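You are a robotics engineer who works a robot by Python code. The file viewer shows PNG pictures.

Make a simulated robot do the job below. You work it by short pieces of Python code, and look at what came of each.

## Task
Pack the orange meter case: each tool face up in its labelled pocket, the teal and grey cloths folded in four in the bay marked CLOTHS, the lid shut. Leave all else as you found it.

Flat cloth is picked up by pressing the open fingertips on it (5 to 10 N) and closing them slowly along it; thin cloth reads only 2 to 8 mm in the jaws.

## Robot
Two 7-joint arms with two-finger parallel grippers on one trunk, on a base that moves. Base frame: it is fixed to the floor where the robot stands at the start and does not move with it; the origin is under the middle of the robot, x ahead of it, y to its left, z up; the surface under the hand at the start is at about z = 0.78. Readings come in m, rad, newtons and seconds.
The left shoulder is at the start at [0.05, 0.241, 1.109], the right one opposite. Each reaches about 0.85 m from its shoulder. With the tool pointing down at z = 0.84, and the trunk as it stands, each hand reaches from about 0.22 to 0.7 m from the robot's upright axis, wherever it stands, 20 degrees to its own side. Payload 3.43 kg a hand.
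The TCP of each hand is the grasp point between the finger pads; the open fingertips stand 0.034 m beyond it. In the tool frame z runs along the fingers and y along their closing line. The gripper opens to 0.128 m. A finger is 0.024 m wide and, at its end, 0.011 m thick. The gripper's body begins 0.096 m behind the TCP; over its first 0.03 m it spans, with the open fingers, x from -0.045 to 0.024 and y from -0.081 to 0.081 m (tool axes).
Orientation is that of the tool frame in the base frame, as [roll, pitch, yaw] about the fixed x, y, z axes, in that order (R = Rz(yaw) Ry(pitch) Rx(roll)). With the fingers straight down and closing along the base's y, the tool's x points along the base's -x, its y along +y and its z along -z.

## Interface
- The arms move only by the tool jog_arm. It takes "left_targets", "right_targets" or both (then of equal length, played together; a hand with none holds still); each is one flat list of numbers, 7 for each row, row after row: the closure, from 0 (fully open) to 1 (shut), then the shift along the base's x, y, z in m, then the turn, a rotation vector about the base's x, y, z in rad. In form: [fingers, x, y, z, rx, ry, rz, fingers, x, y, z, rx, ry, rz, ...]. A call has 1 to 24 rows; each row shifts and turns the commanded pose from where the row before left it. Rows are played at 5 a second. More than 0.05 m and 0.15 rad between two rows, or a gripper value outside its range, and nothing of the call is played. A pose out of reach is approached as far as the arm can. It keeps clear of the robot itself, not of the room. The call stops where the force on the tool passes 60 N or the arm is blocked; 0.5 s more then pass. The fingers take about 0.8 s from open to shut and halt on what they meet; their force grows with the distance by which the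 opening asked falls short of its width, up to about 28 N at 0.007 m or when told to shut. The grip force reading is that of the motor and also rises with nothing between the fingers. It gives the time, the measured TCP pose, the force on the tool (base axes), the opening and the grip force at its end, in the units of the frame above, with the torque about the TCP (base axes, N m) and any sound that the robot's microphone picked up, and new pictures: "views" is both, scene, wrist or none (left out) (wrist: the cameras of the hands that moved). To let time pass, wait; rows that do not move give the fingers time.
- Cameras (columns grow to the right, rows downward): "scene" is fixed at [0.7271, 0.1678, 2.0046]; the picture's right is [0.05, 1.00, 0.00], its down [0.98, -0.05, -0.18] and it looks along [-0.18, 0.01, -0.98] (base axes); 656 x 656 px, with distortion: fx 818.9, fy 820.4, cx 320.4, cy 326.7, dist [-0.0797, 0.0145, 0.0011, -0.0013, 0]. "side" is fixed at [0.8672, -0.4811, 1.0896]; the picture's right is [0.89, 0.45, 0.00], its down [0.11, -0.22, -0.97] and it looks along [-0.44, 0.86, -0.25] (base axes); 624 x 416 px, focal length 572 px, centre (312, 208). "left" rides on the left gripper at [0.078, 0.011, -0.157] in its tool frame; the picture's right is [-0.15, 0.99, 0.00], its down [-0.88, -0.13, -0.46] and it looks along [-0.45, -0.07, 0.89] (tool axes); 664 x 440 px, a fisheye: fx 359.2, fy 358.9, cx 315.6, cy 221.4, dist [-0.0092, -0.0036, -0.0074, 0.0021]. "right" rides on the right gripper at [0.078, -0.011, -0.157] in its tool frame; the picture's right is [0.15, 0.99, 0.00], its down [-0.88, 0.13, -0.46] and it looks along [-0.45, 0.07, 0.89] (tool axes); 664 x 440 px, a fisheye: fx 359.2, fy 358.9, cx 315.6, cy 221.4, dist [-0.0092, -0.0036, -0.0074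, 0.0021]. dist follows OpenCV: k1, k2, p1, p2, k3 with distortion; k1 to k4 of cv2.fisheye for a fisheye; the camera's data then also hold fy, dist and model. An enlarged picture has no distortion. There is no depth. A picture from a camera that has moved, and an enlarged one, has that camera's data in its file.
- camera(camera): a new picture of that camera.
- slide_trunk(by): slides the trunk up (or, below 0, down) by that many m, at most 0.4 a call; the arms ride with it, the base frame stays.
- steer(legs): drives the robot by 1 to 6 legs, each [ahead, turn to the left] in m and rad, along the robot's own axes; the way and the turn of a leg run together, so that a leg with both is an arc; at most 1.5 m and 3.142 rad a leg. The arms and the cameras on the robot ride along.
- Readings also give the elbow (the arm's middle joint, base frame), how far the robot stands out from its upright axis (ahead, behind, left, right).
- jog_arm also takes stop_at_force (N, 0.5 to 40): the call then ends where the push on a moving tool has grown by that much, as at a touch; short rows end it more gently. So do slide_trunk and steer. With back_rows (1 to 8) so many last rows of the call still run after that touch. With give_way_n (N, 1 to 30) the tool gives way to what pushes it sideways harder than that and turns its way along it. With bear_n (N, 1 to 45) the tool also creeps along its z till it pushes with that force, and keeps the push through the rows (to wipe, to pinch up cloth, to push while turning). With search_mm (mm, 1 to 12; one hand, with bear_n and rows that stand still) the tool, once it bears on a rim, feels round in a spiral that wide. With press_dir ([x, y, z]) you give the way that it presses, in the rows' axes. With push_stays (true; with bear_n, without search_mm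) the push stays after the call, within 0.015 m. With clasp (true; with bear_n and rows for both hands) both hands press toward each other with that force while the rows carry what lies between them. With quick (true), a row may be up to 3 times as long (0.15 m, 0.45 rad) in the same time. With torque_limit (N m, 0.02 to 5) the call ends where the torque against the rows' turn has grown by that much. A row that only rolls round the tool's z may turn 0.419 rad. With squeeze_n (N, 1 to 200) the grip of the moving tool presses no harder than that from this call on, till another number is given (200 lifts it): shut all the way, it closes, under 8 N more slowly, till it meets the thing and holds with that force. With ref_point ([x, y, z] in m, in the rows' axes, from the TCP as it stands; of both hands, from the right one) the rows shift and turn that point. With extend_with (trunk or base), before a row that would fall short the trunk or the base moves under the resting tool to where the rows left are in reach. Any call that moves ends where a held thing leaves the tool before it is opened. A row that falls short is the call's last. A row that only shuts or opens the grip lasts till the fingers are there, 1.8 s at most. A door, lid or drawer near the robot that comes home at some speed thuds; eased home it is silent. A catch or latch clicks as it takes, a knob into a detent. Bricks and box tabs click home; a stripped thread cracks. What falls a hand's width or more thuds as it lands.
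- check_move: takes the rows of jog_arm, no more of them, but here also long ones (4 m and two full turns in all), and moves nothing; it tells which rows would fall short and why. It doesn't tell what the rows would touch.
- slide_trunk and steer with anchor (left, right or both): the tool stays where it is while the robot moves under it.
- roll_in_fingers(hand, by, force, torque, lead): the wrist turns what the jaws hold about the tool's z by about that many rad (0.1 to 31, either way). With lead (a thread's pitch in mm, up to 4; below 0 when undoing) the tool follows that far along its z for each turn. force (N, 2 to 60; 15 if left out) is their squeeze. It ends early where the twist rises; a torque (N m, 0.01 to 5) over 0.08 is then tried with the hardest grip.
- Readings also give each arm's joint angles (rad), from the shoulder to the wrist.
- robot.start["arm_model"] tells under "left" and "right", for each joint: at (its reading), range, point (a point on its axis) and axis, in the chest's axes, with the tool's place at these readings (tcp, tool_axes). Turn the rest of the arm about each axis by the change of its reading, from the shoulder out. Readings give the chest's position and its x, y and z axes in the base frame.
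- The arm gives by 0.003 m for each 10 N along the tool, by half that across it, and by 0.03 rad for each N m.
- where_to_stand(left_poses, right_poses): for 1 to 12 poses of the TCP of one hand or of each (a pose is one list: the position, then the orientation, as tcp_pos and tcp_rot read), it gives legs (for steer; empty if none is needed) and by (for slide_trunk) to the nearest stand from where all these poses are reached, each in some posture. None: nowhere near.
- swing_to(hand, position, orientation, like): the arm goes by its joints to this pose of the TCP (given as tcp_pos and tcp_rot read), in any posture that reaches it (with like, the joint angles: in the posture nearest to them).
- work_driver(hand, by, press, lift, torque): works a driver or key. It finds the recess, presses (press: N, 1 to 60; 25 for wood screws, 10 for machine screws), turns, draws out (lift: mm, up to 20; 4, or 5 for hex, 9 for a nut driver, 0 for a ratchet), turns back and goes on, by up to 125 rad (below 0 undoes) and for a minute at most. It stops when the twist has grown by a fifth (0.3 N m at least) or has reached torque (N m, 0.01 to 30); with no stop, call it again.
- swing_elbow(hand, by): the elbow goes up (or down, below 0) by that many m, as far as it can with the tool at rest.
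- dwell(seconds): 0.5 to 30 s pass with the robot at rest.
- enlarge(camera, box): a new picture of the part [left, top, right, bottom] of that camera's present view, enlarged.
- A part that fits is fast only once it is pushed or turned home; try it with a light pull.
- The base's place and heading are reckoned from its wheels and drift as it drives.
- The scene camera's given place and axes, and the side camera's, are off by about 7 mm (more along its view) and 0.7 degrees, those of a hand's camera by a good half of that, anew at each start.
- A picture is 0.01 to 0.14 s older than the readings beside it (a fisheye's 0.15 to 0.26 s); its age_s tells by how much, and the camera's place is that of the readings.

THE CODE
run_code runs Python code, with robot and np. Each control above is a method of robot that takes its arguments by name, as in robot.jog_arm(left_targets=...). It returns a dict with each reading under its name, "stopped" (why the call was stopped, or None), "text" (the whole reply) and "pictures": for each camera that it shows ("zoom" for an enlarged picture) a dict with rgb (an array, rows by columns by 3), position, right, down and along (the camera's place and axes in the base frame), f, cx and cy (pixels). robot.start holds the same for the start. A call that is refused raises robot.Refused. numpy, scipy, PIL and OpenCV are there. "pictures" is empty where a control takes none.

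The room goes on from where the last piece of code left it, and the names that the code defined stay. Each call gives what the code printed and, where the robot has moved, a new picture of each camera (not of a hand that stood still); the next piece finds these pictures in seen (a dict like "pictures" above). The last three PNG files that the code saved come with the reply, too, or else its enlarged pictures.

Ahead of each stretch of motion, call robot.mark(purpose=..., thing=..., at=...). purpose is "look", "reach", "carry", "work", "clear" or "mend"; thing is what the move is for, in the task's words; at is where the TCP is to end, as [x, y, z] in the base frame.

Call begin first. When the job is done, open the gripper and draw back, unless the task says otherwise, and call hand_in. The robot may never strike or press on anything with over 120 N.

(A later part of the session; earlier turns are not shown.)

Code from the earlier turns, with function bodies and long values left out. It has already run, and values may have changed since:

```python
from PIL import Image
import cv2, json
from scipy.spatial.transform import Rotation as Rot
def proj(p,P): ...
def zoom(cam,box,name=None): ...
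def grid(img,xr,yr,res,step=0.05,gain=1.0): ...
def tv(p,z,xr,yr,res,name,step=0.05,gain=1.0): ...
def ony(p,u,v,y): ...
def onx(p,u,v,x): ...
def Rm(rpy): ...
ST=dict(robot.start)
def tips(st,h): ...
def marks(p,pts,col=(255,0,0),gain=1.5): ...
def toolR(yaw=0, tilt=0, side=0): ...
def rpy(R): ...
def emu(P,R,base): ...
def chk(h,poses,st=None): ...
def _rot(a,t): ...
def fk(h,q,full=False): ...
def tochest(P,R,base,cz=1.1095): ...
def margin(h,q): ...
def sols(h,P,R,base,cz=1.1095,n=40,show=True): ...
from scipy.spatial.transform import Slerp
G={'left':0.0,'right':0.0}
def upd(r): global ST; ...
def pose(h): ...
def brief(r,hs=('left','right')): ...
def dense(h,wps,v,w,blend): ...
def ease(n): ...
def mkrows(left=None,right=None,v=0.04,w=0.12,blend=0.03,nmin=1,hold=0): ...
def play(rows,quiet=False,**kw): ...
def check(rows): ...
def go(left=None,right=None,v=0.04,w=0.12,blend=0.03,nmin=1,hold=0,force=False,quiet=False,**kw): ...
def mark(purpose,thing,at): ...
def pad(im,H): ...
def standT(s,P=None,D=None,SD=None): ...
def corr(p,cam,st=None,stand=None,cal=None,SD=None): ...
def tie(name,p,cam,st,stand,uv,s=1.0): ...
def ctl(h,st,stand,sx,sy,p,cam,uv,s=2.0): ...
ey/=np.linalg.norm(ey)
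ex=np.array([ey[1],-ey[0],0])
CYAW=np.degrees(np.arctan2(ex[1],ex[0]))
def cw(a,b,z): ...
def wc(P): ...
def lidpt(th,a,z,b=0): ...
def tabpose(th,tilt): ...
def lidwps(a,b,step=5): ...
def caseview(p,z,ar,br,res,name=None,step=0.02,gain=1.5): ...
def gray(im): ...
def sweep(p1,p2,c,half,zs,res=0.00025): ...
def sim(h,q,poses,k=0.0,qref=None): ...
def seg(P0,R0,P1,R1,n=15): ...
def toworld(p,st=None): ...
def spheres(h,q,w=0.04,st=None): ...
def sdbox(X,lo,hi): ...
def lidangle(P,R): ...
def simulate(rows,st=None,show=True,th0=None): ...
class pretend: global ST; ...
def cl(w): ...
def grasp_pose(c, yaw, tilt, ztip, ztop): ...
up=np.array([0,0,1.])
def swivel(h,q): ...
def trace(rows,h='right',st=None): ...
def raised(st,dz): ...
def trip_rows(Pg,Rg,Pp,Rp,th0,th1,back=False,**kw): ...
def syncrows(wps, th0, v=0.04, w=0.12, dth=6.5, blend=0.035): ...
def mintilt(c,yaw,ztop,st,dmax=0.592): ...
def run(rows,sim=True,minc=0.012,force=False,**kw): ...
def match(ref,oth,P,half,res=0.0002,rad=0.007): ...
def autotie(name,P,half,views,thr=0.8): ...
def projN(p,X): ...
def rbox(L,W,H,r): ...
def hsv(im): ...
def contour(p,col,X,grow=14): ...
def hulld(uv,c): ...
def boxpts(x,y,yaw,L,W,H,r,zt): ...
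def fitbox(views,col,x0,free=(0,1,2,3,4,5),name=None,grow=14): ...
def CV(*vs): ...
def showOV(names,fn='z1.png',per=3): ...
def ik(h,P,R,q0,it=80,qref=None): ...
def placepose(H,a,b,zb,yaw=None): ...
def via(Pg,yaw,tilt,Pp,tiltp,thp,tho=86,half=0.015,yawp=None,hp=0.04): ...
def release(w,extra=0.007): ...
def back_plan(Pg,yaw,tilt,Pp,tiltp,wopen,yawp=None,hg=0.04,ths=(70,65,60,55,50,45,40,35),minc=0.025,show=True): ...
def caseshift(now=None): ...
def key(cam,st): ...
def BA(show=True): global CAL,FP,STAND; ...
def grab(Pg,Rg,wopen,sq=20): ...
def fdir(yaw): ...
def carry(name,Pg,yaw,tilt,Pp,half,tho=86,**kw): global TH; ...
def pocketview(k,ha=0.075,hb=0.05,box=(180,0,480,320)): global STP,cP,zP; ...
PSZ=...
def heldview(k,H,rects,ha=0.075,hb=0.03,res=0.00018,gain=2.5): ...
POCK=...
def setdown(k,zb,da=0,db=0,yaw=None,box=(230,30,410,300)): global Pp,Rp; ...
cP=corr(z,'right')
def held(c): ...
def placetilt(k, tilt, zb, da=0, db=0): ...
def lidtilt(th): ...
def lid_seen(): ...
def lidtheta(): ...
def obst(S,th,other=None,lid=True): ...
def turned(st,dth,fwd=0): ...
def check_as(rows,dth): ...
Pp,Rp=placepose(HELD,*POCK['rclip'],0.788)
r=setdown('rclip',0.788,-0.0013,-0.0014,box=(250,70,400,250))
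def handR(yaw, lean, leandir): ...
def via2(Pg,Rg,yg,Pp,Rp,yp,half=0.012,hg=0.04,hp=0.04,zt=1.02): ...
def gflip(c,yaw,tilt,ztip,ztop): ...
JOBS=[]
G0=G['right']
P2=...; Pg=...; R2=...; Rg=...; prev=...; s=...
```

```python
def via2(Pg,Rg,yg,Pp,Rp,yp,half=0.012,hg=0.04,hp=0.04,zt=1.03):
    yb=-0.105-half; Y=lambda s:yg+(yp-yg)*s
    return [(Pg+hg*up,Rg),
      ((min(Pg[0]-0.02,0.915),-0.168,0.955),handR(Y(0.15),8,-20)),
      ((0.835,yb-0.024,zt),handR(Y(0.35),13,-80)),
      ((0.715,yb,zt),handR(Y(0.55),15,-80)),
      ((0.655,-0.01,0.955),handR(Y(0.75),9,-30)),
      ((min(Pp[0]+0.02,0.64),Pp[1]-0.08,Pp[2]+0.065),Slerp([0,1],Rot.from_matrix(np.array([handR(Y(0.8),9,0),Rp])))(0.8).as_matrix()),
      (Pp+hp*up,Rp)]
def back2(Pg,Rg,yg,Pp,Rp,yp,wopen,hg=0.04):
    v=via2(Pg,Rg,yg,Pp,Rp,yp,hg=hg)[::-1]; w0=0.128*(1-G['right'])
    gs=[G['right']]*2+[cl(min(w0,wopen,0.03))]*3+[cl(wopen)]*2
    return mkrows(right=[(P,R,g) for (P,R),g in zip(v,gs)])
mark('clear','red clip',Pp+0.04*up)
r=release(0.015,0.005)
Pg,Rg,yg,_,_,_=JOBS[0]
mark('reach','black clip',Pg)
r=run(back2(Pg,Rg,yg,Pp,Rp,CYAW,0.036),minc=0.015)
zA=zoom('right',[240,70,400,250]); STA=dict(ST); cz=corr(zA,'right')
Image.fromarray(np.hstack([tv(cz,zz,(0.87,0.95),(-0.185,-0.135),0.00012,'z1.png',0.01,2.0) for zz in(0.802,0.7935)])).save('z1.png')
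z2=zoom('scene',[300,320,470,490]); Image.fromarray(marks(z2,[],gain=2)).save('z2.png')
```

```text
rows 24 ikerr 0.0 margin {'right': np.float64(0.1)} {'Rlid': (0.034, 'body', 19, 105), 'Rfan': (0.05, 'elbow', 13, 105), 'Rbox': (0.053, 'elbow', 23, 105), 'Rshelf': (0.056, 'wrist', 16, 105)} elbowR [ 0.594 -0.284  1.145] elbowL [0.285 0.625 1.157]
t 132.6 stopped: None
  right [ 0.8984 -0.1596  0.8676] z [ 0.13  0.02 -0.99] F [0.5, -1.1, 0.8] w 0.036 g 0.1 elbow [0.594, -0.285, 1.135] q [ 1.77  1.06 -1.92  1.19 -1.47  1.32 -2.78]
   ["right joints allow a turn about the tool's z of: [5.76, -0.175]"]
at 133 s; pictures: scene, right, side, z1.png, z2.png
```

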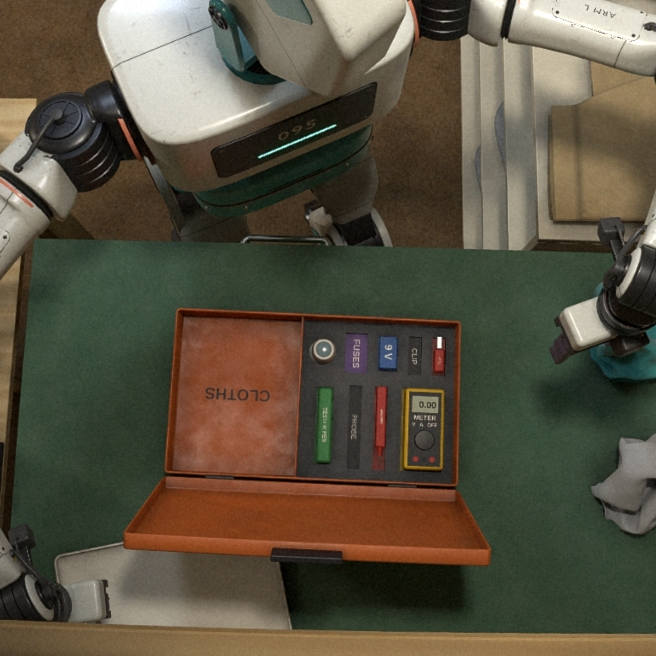

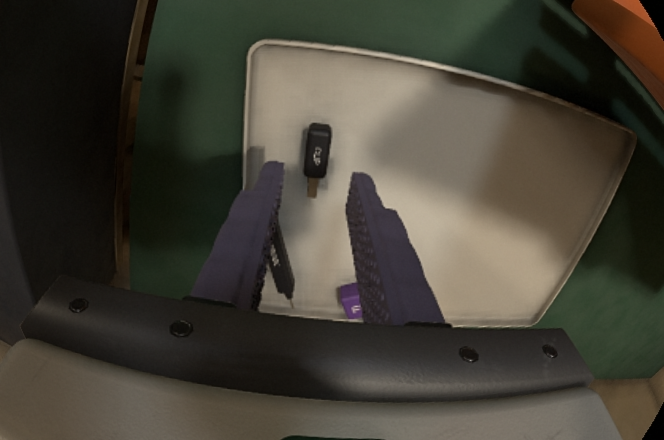

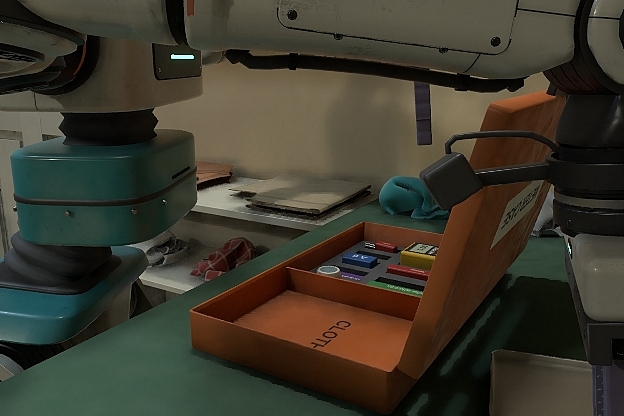

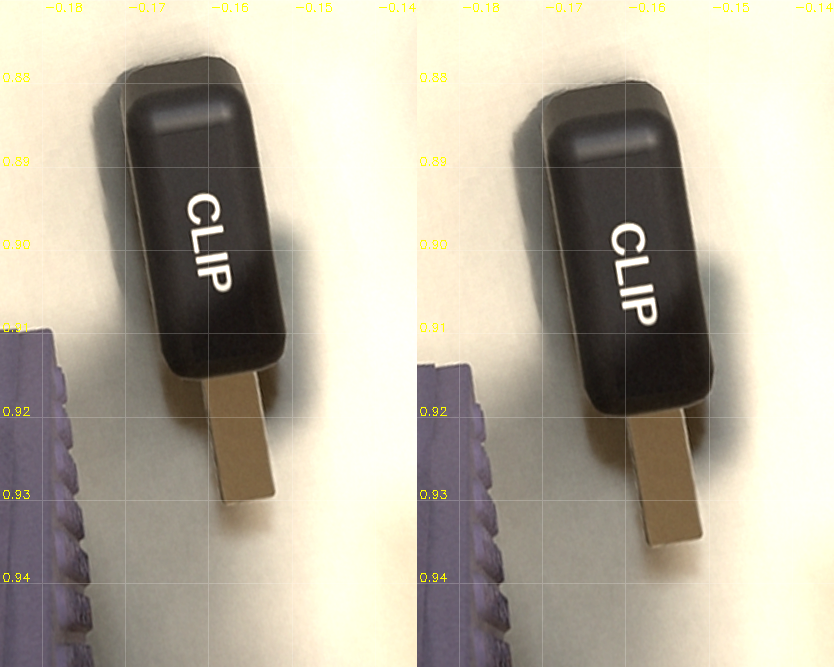

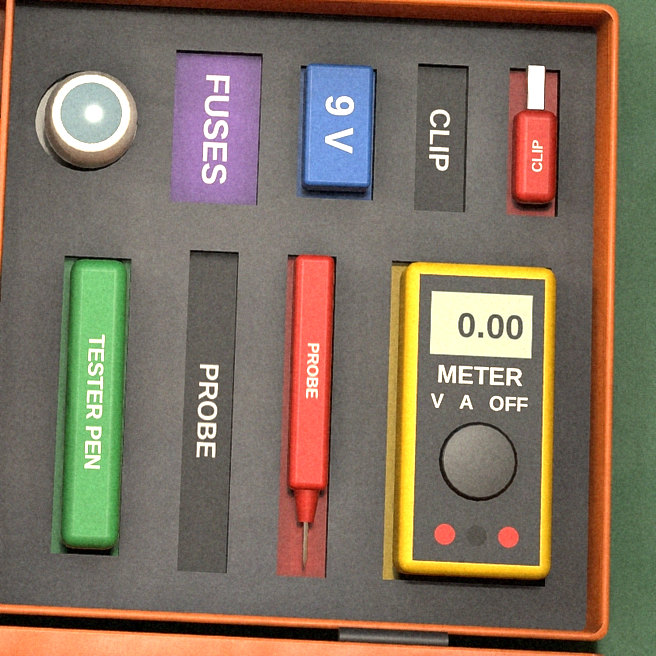

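```python
za=zoom('scene',[400,325,470,385]); zb_=zoom('side',[345,228,415,268]); zc_=zoom('left',[100,40,200,140])
Image.fromarray(np.hstack([marks(za,[],gain=2),marks(zc_,[],gain=2.5)[:656]])).save('z1.png')
zc=corr(zb_,'side'); a,b=POCK['rclip']
im=marks(zc,[],gain=2.5)
for zz,col in((0.802,(255,255,0)),(0.7945,(0,255,255))):
    p0=proj(zc,cw(a-0.029,b,zz)); p1=proj(zc,cw(a+0.029,b,zz)); cv2.line(im,tuple(int(x) for x in p0),tuple(int(x) for x in p1),col,1)
Image.fromarray(cv2.resize(im,None,fx=1.6,fy=1.6,interpolation=cv2.INTER_CUBIC)).save('z2.png')
```

```text
at 133 s; pictures: z1.png, z2.png
```

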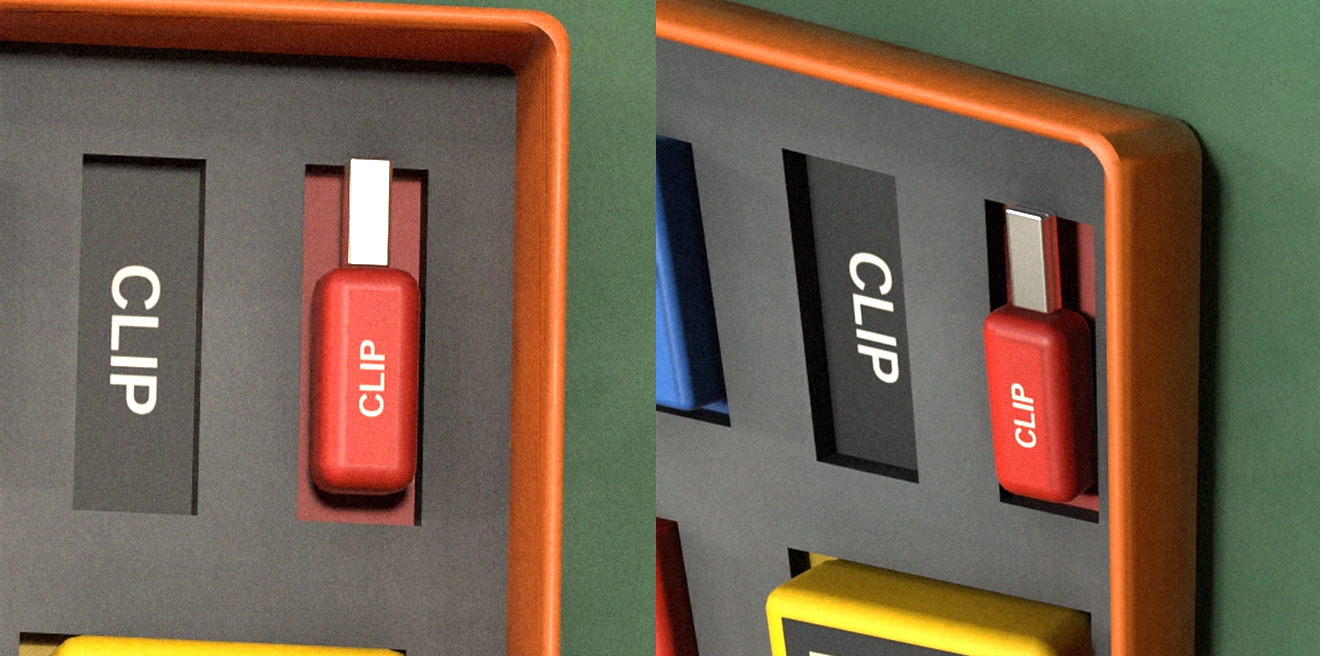

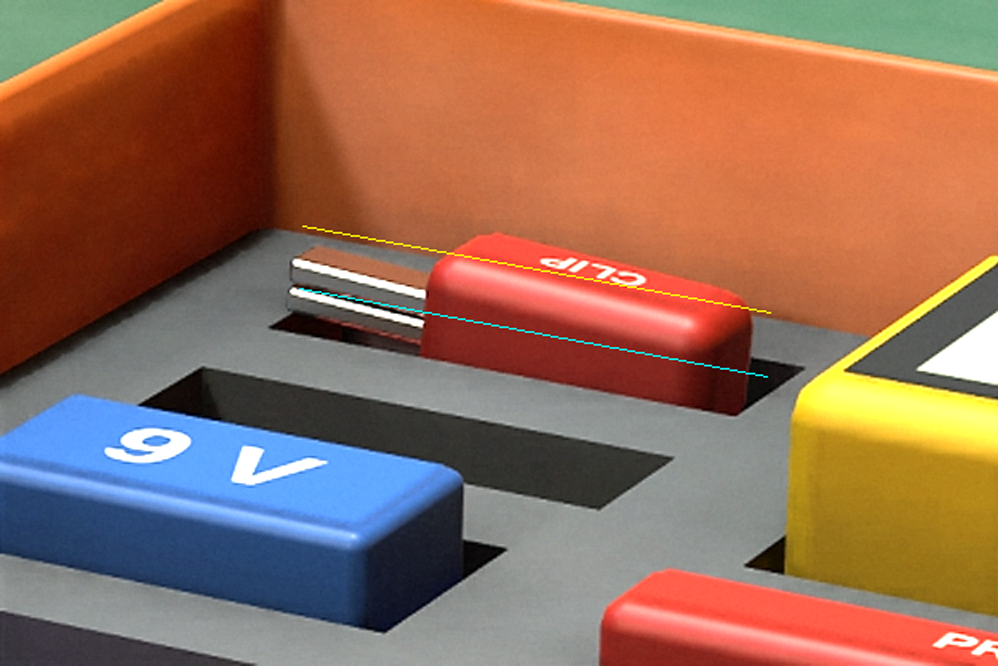

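```python
c=np.array([0.8992,-0.160]); Pg,Rg=grasp_pose(c+0.002*fdir(9),9,8,0.7928,0.802)
r=grab(Pg,Rg,0.032,18)
HELD=held([*(c+0.0088*fdir(9)),9,0.054,0.016,0.017,0,0.802]); print(HELD[0])
Pp,Rp=placepose(HELD,*POCK['bclip'],0.788)
ZF=0.7938
def heldview(k,H,rects,ha=0.075,hb=0.03,res=0.00018,gain=2.5):
    a,b=POCK[k]; P,R=pose('right'); c=P+R@HELD[0]; Rt=R@HELD[1]; top=c+H*Rt[:,2]
    print('held centre in case frame',wc(c),'yaw',round(np.degrees(np.arctan2(Rt[1,0],Rt[0,0]))-CYAW,2),'up',Rt[:,2].round(3))
    ar,br=(a-ha,a+ha),(b-hb,b+hb); i1=caseview(cP,ZF,ar,br,res,None,0.01,gain); i2=caseview(cP,top[2],ar,br,res,None,0.01,gain)
    px=lambda q:(int(round((q[1]-br[0])/res*16)),int(round((q[0]-ar[0])/res*16)))
    for kk,(L,W) in PSZ.items():
        a2,b2=POCK[kk]; cv2.polylines(i1,[np.array([px((a2+s*L/2,b2+t*W/2)) for s,t in((-1,-1),(-1,1),(1,1),(1,-1))])],True,(0,255,255),1,cv2.LINE_AA,4)
    for x0,x1,w in rects:
        cv2.polylines(i2,[np.array([px(wc(top+Rt@[x,t*w/2,0])) for x,t in((x0,-1),(x0,1),(x1,1),(x1,-1))])],True,(0,255,255),1,cv2.LINE_AA,4)
    Image.fromarray(np.hstack([i1,i2])).save('z2.png')
if 0.012<ST['right_width']<0.019:
    mark('carry','black clip',Pp)
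    r=run(mkrows(right=via2(Pg,Rg,9,Pp,Rp,CYAW)),minc=0.015)
    pocketview('bclip'); heldview('bclip',0.017,[(-0.0268,0.0092,0.016),(-0.0088-0.006,-0.0088+0.006,0.004)],0.048,0.05,0.00014)
```

```text
t 134.8 stopped: None
  right [ 0.898  -0.1603  0.8285] z [ 0.14  0.02 -0.99] F [1.5, -1.2, 1.0] w 0.015 g 18.0 elbow [0.596, -0.284, 1.125] q [ 1.71  1.06 -1.96  1.19 -1.46  1.21 -2.8 ]
   ["right joints allow a turn about the tool's z of: [5.76, -0.175]"]
[-0.0036  0.      0.0445]
rows 23 ikerr 0.0 margin {'right': np.float64(0.18)} {'Rlid': (0.034, 'body', 4, 105), 'Rfan': (0.05, 'elbow', 2, 105), 'Rbox': (0.039, 'elbow', 0, 105), 'Rshelf': (0.056, 'wrist', 6, 105)} elbowR [0.592 0.054 1.207] elbowL [0.285 0.625 1.156]
t 140.0 stopped: None
  right [0.556  0.3211 0.8714] z [ 0.14 -0.01 -0.99] F [0.9, -1.5, 0.0] w 0.015 g 17.9 elbow [0.606, 0.044, 1.181] q [ 1.83 -0.06 -1.84  1.55 -1.43  1.35 -1.1 ]
   ["right joints allow a turn about the tool's z of: [4.189, -1.92]"]
held centre in case frame [-0.0713  0.147   0.8279] yaw 0.06 up [ 0.004 -0.008  1.   ]
at 140 s; pictures: scene, right, side, z1.png, z2.png
```

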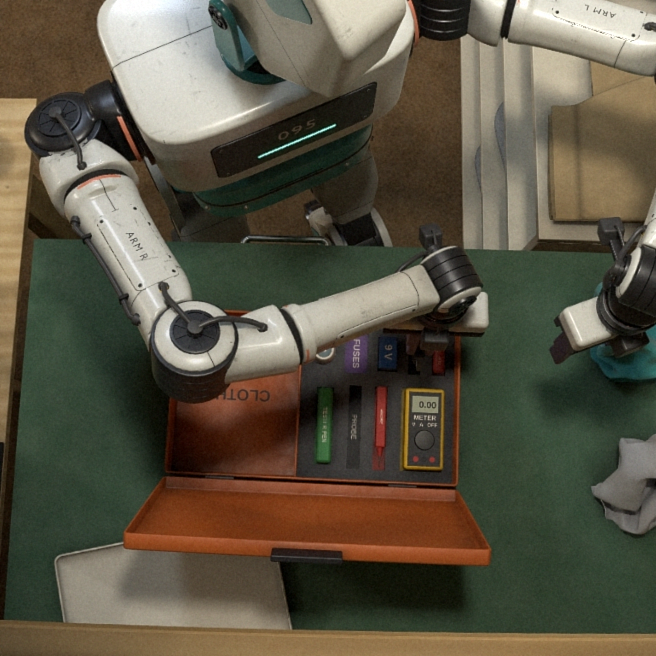

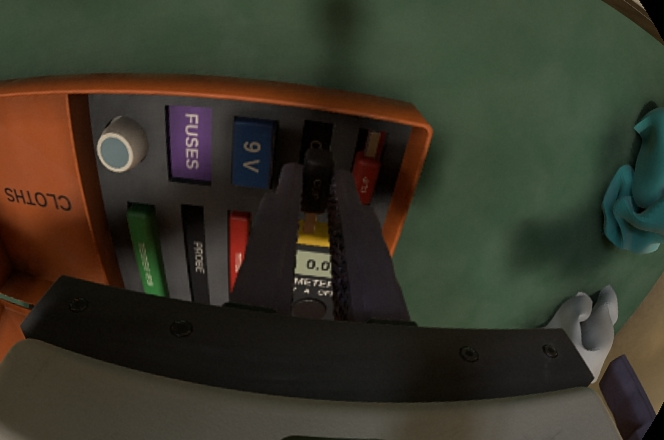

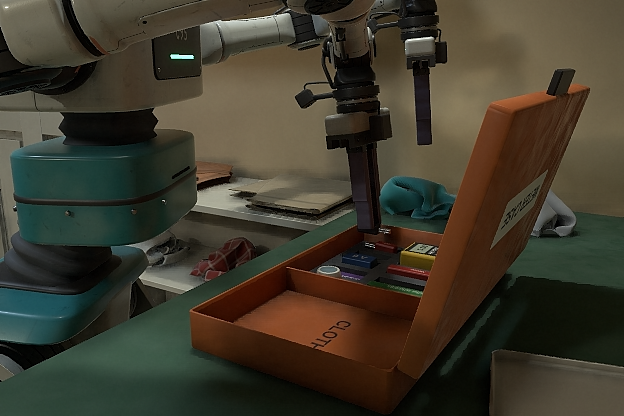

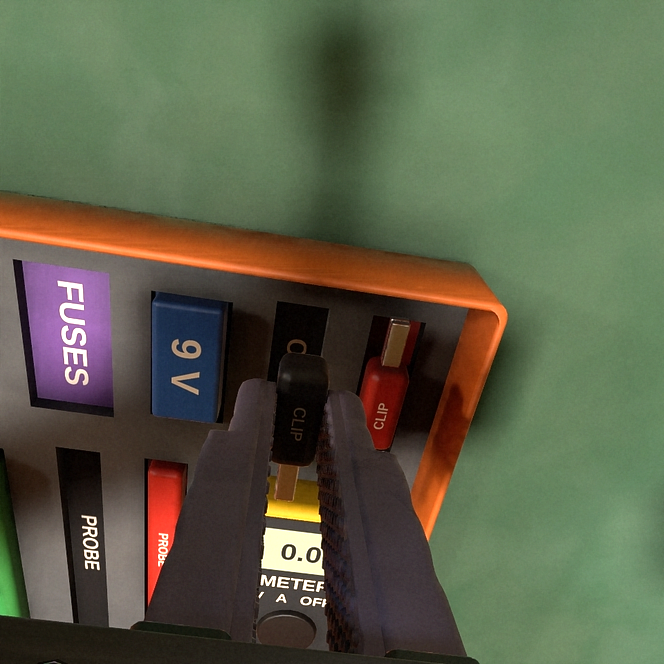

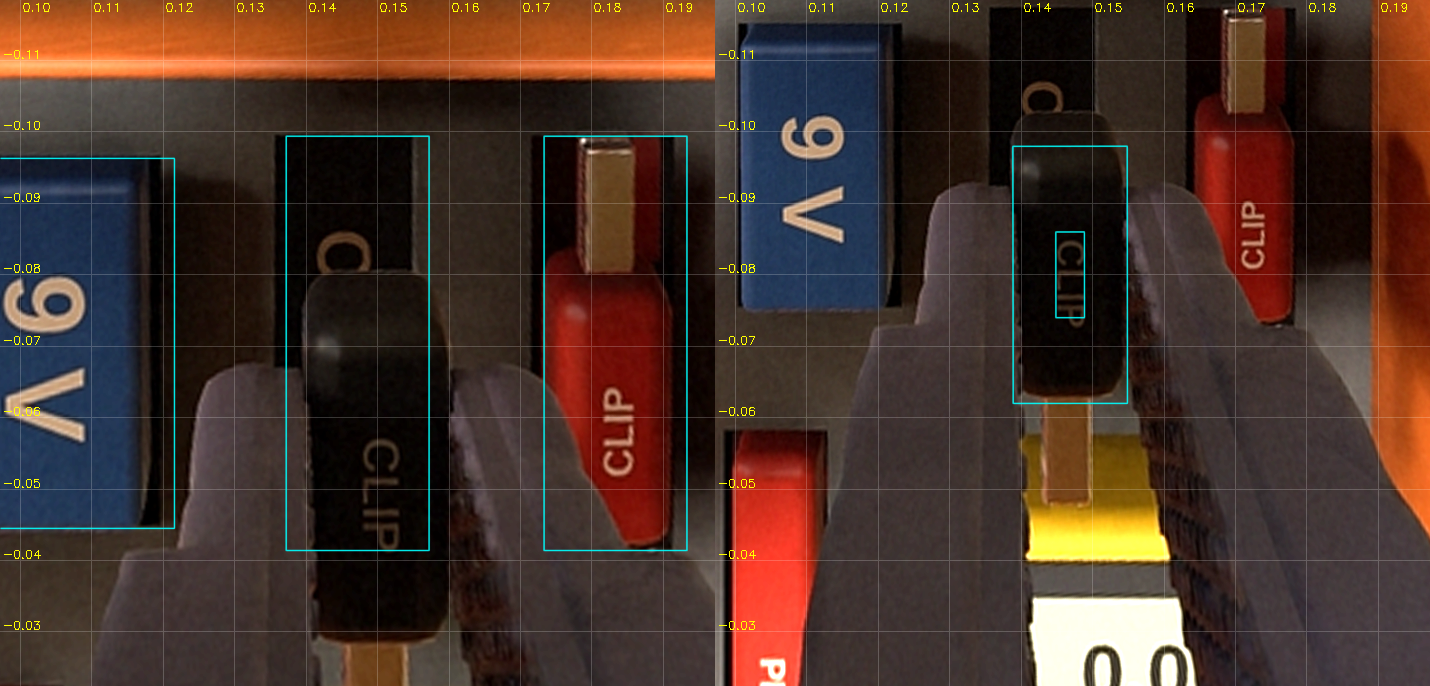

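```python
r=setdown('bclip',0.7875,-0.0012,-0.0016,box=(250,70,400,250))
cP=corr(zoom('right',[250,100,420,260]),'right')
Image.fromarray(np.hstack([caseview(cP,zz,(-0.11,-0.03),(0.125,0.205),0.00013,None,0.01,3) for zz in(ZF,0.804)])).save('z2.png')
```

```text
t 142.1 stopped: None
  right [0.556  0.3198 0.8316] z [ 0.15 -0.02 -0.99] F [-0.2, 1.1, 1.7] w 0.015 g 17.6 elbow [0.605, 0.053, 1.164] q [ 1.77 -0.09 -1.92  1.54 -1.48  1.29 -1.08]
   ["right joints allow a turn about the tool's z of: [4.189, -1.92]"]
off target [ 0.0006 -0.0003  0.0006]
at 142 s; pictures: scene, right, side, z1.png, z2.png
```

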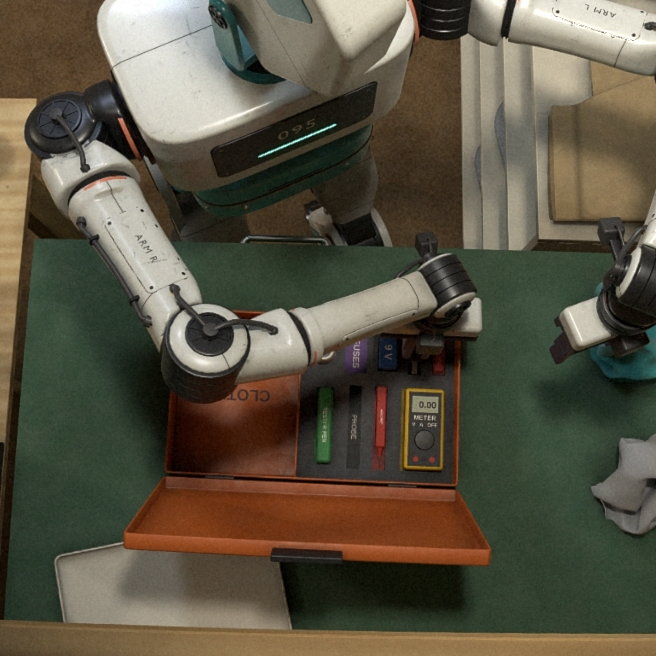

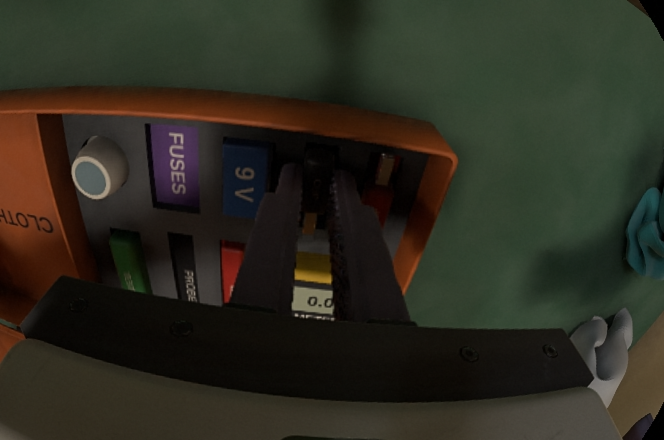

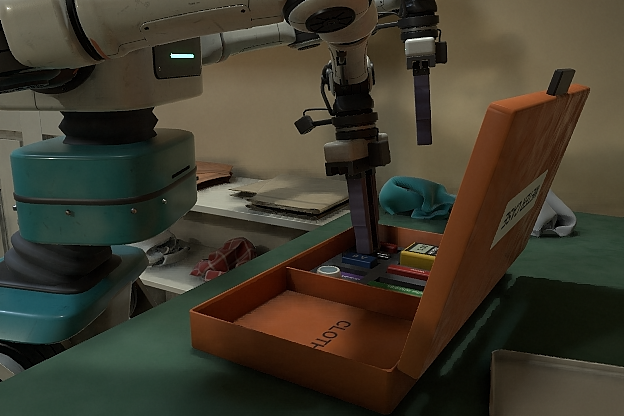

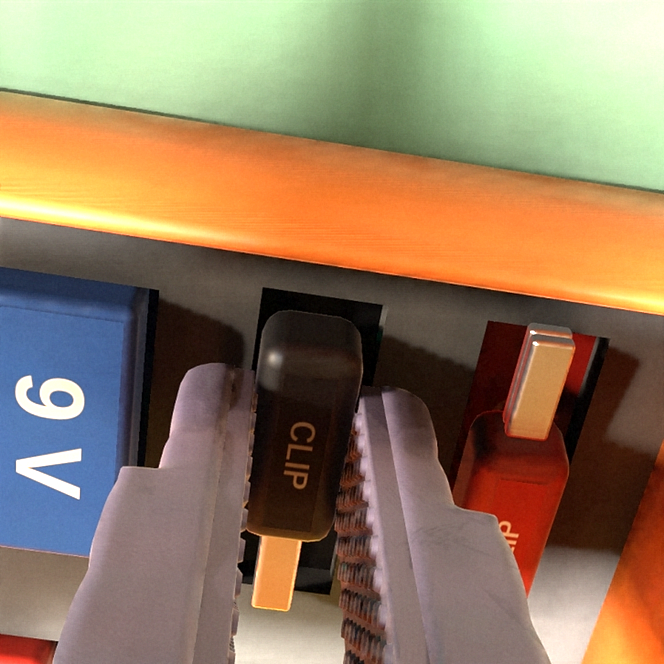

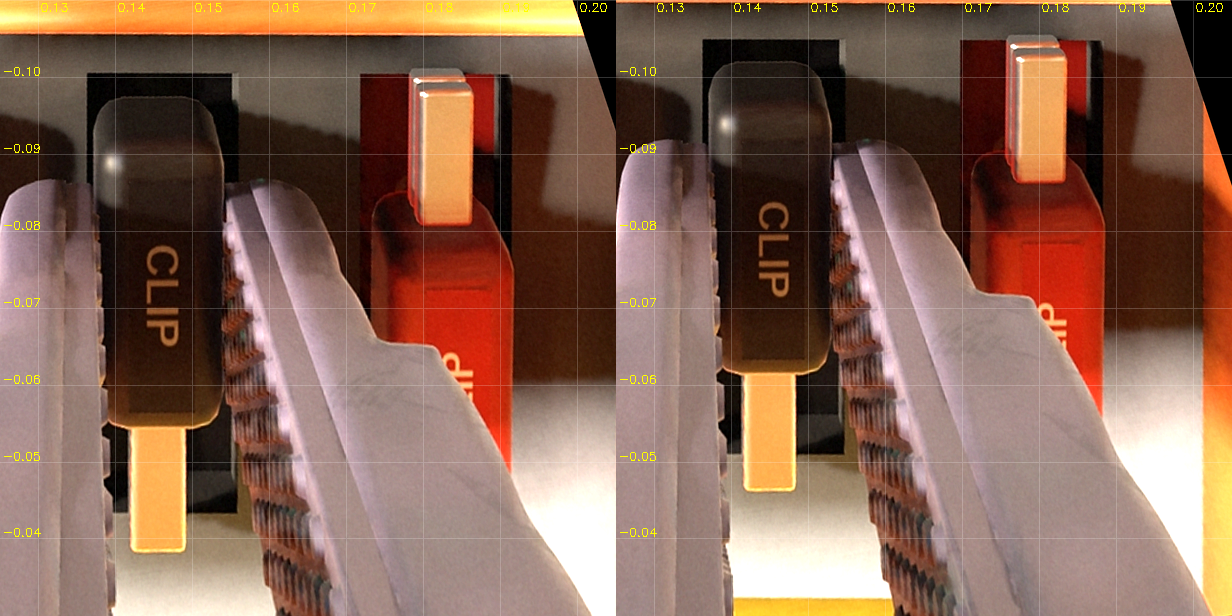

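```python
P,R=pose('right'); Pp=P-0.0023*ex-0.001*up
r=go(right=[(Pp,R)],v=0.002,quiet=True); print(np.array(ST['right_tcp_pos'])-P)
mark('clear','black clip',Pp+0.02*up)
r=release(0.015,0.008)
P,R=pose('right')
# red clip: 36.6 mm to the left of the black one, body centre 14 mm farther
Pm=P+0.0368*ey+0.0135*ex+0.0005*up
mark('mend','red clip',Pm)
r=go(right=[(P+0.022*up,R,G['right']),(Pm+0.022*up,R,cl(0.022)),(Pm+0.012*up,R,cl(0.022))],v=0.02,blend=0.005)
cP=corr(zoom('right',[220,90,420,260]),'right'); P,R=pose('right'); print('tip',wc(P+0.034*R[:,2]))
Image.fromarray(np.hstack([caseview(cP,zz,(-0.11,-0.03),(0.125,0.215),0.00013,None,0.01,3) for zz in(ZF,0.803)])).save('z2.png')
```

```text
[-0.0013  0.0003 -0.001 ]
t 145.6 stopped: None
  right [0.5712 0.3561 0.8428] z [ 0.15 -0.02 -0.99] F [0.8, 0.5, 0.3] w 0.023 g 0.0 elbow [0.591, 0.076, 1.157] q [ 1.75 -0.18 -1.89  1.33 -1.44  1.34 -1.2 ]
   ["right joints allow a turn about the tool's z of: [4.189, -1.745]"]
tip [-0.0639  0.1828  0.8092]
at 146 s; pictures: scene, right, side, z2.png
```

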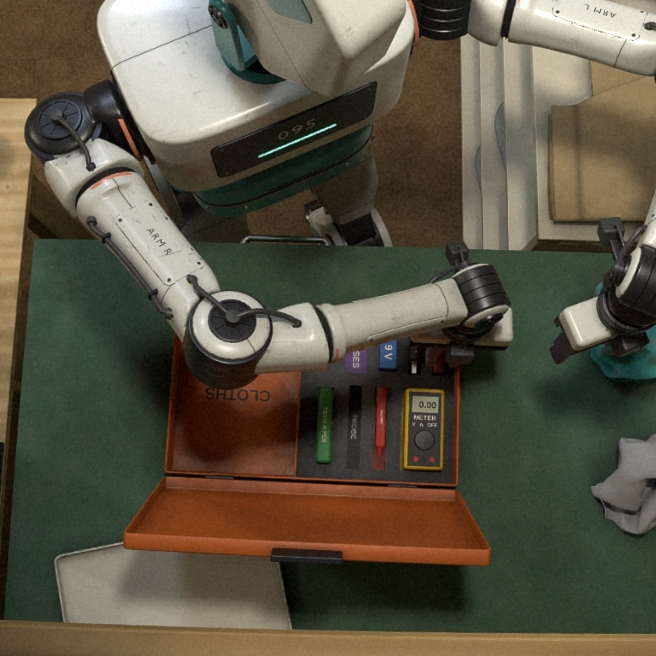

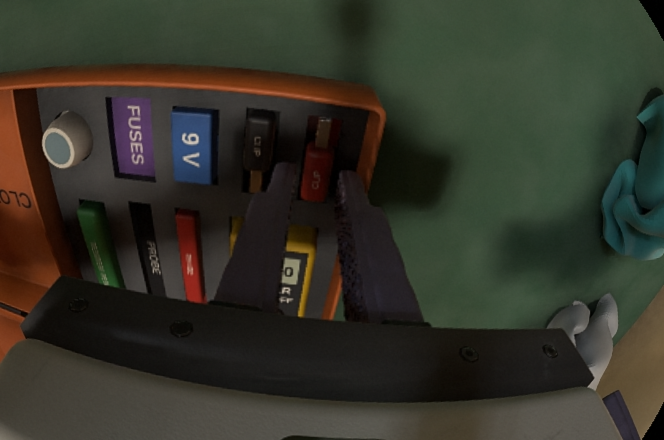

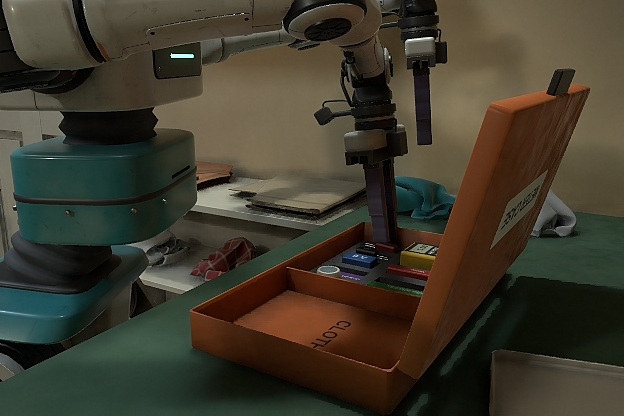

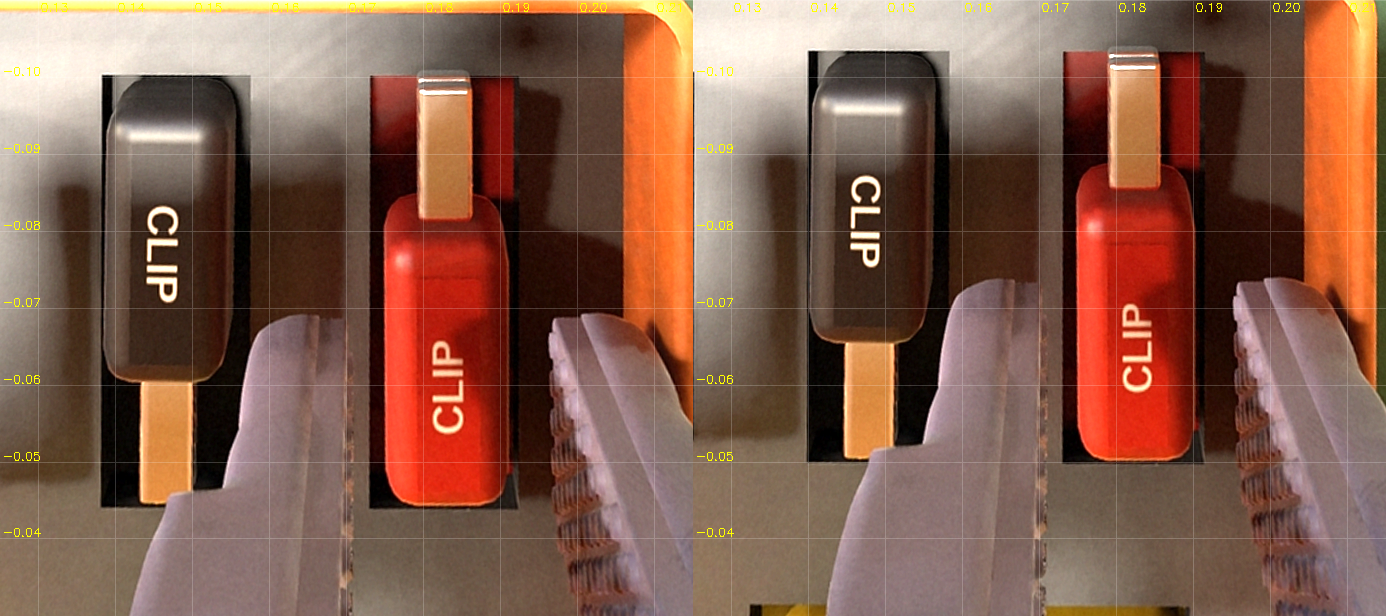

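```python
P,R=pose('right'); Pm=P-0.0122*up-0.0005*ey
r=go(right=[(P-0.003*up-0.0005*ey,R,cl(0.0195)),(Pm,R,cl(0.0195))],v=0.004,blend=0,stop_at_force=7)
r=play({'right':np.array([[1,0,0,0,0,0,0]],float)},squeeze_n=10)
P,R=pose('right'); Pm=P+0.0026*ex
r=go(right=[(Pm,R)],v=0.002,quiet=True); print(wc(ST['right_tcp_pos'])-wc(P))
r=release(0.015,0.005)
cP=corr(zoom('right',[220,90,420,260]),'right')
Image.fromarray(np.hstack([caseview(cP,zz,(-0.11,-0.03),(0.125,0.215),0.00013,None,0.01,3) for zz in(ZF,0.803)])).save('z2.png')
```

```text
t 146.8 stopped: None
  right [0.5715 0.3555 0.8314] z [ 0.15 -0.02 -0.99] F [-0.7, 0.4, 1.5] w 0.02 g 0.0 elbow [0.592, 0.077, 1.151] q [ 1.73 -0.18 -1.9   1.33 -1.46  1.32 -1.19]
   ["right joints allow a turn about the tool's z of: [4.189, -1.745]"]
t 148.0 stopped: None
  right [0.5713 0.3555 0.8309] z [ 0.15 -0.02 -0.99] F [-0.6, 0.2, 1.5] w 0.0155 g 8.4 elbow [0.592, 0.077, 1.151] q [ 1.73 -0.18 -1.91  1.33 -1.46  1.32 -1.19]
   ["right joints allow a turn about the tool's z of: [4.189, -1.745]"]
[0.0021 0.0001 0.    ]
at 149 s; pictures: scene, right, side, z2.png
```

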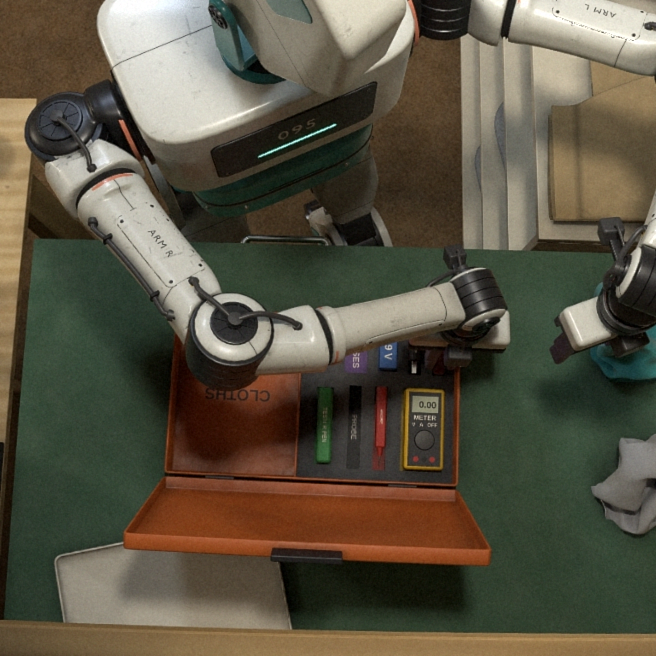

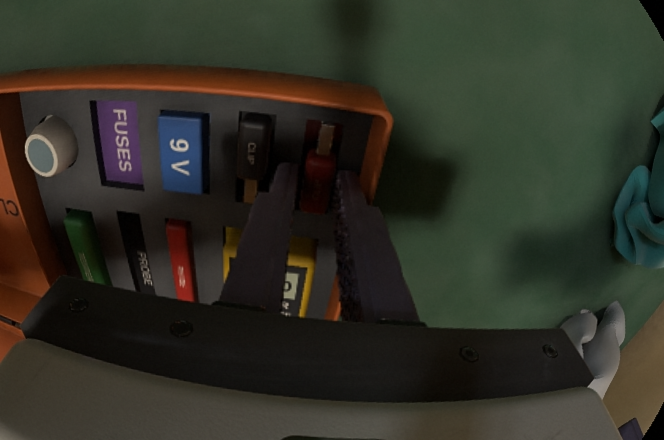

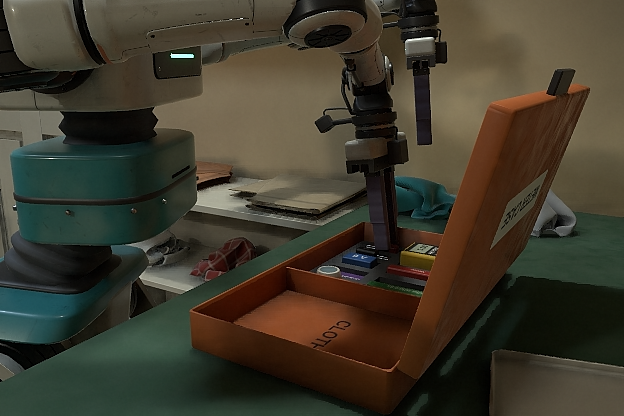

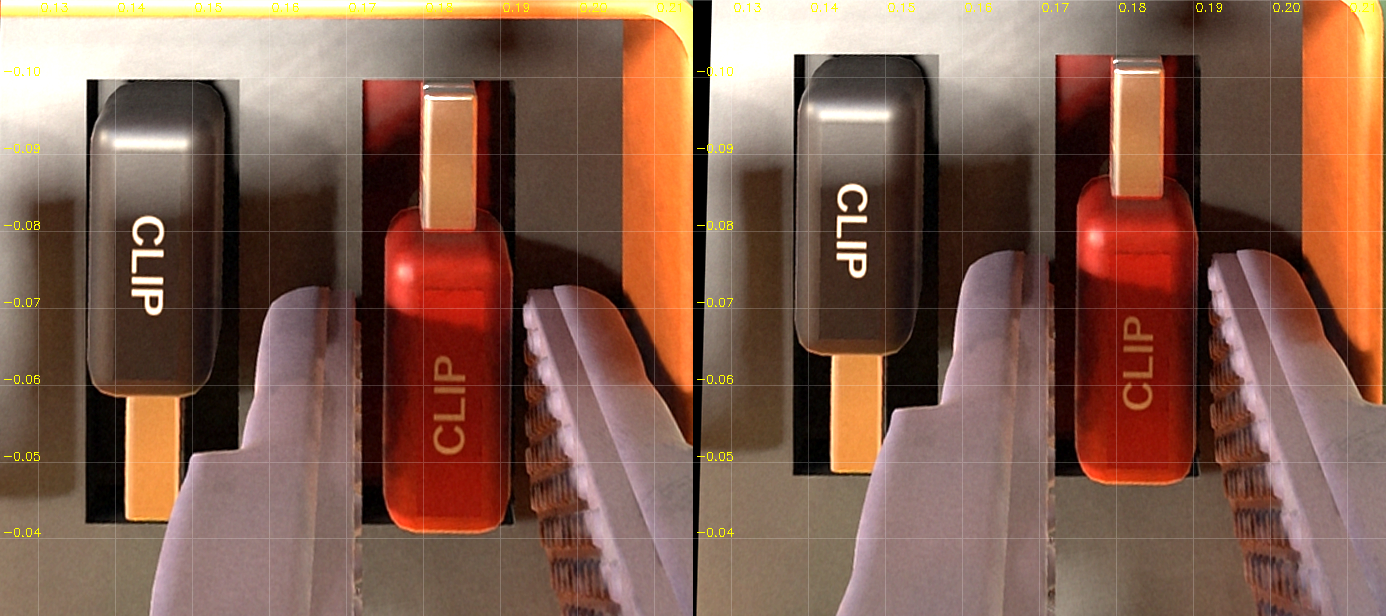

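```python
Pp,Rp=pose('right')
Pg,Rg,yg,_,_,_=JOBS[1]
mark('reach','black probe',Pg)
r=run(back2(Pg,Rg,yg,Pp,Rp,CYAW,0.034),minc=0.015)
zA=zoom('right',[220,60,420,340]); STA=dict(ST); cz=corr(zA,'right')
Image.fromarray(np.hstack([tv(cz,zz,(0.93,1.08),(-0.21,-0.12),0.00017,'z1.png',0.01,2.0) for zz in(0.802,0.7935)])).save('z1.png')
zb_=zoom('side',[320,225,440,295]); Image.fromarray(cv2.resize(marks(zb_,[],gain=2.5),None,fx=1.6,fy=1.6,interpolation=cv2.INTER_CUBIC)).save('z2.png')
```

```text
rows 30 ikerr 0.0 margin {'right': np.float64(0.17)} {'Rlid': (0.046, 'body', 22, 105), 'Rbox': (0.041, 'body', 29, 105), 'Rshelf': (0.056, 'wrist', 18, 105), 'Rarm': (0.037, 'wrist', 0, 105)} elbowR [ 0.613 -0.256  1.131] elbowL [0.285 0.625 1.156]
t 156.4 stopped: None
  right [ 0.9863 -0.172   0.8678] z [ 0.33  0.17 -0.93] F [-2.4, -1.8, -0.8] w 0.034 g 0.0 elbow [0.613, -0.257, 1.125] q [ 1.69  0.96 -1.93  0.82 -1.24  1.06 -0.27]
   ["right joints allow a turn about the tool's z of: [3.316, -2.618]"]
at 156 s; pictures: scene, right, side, z1.png, z2.png
```

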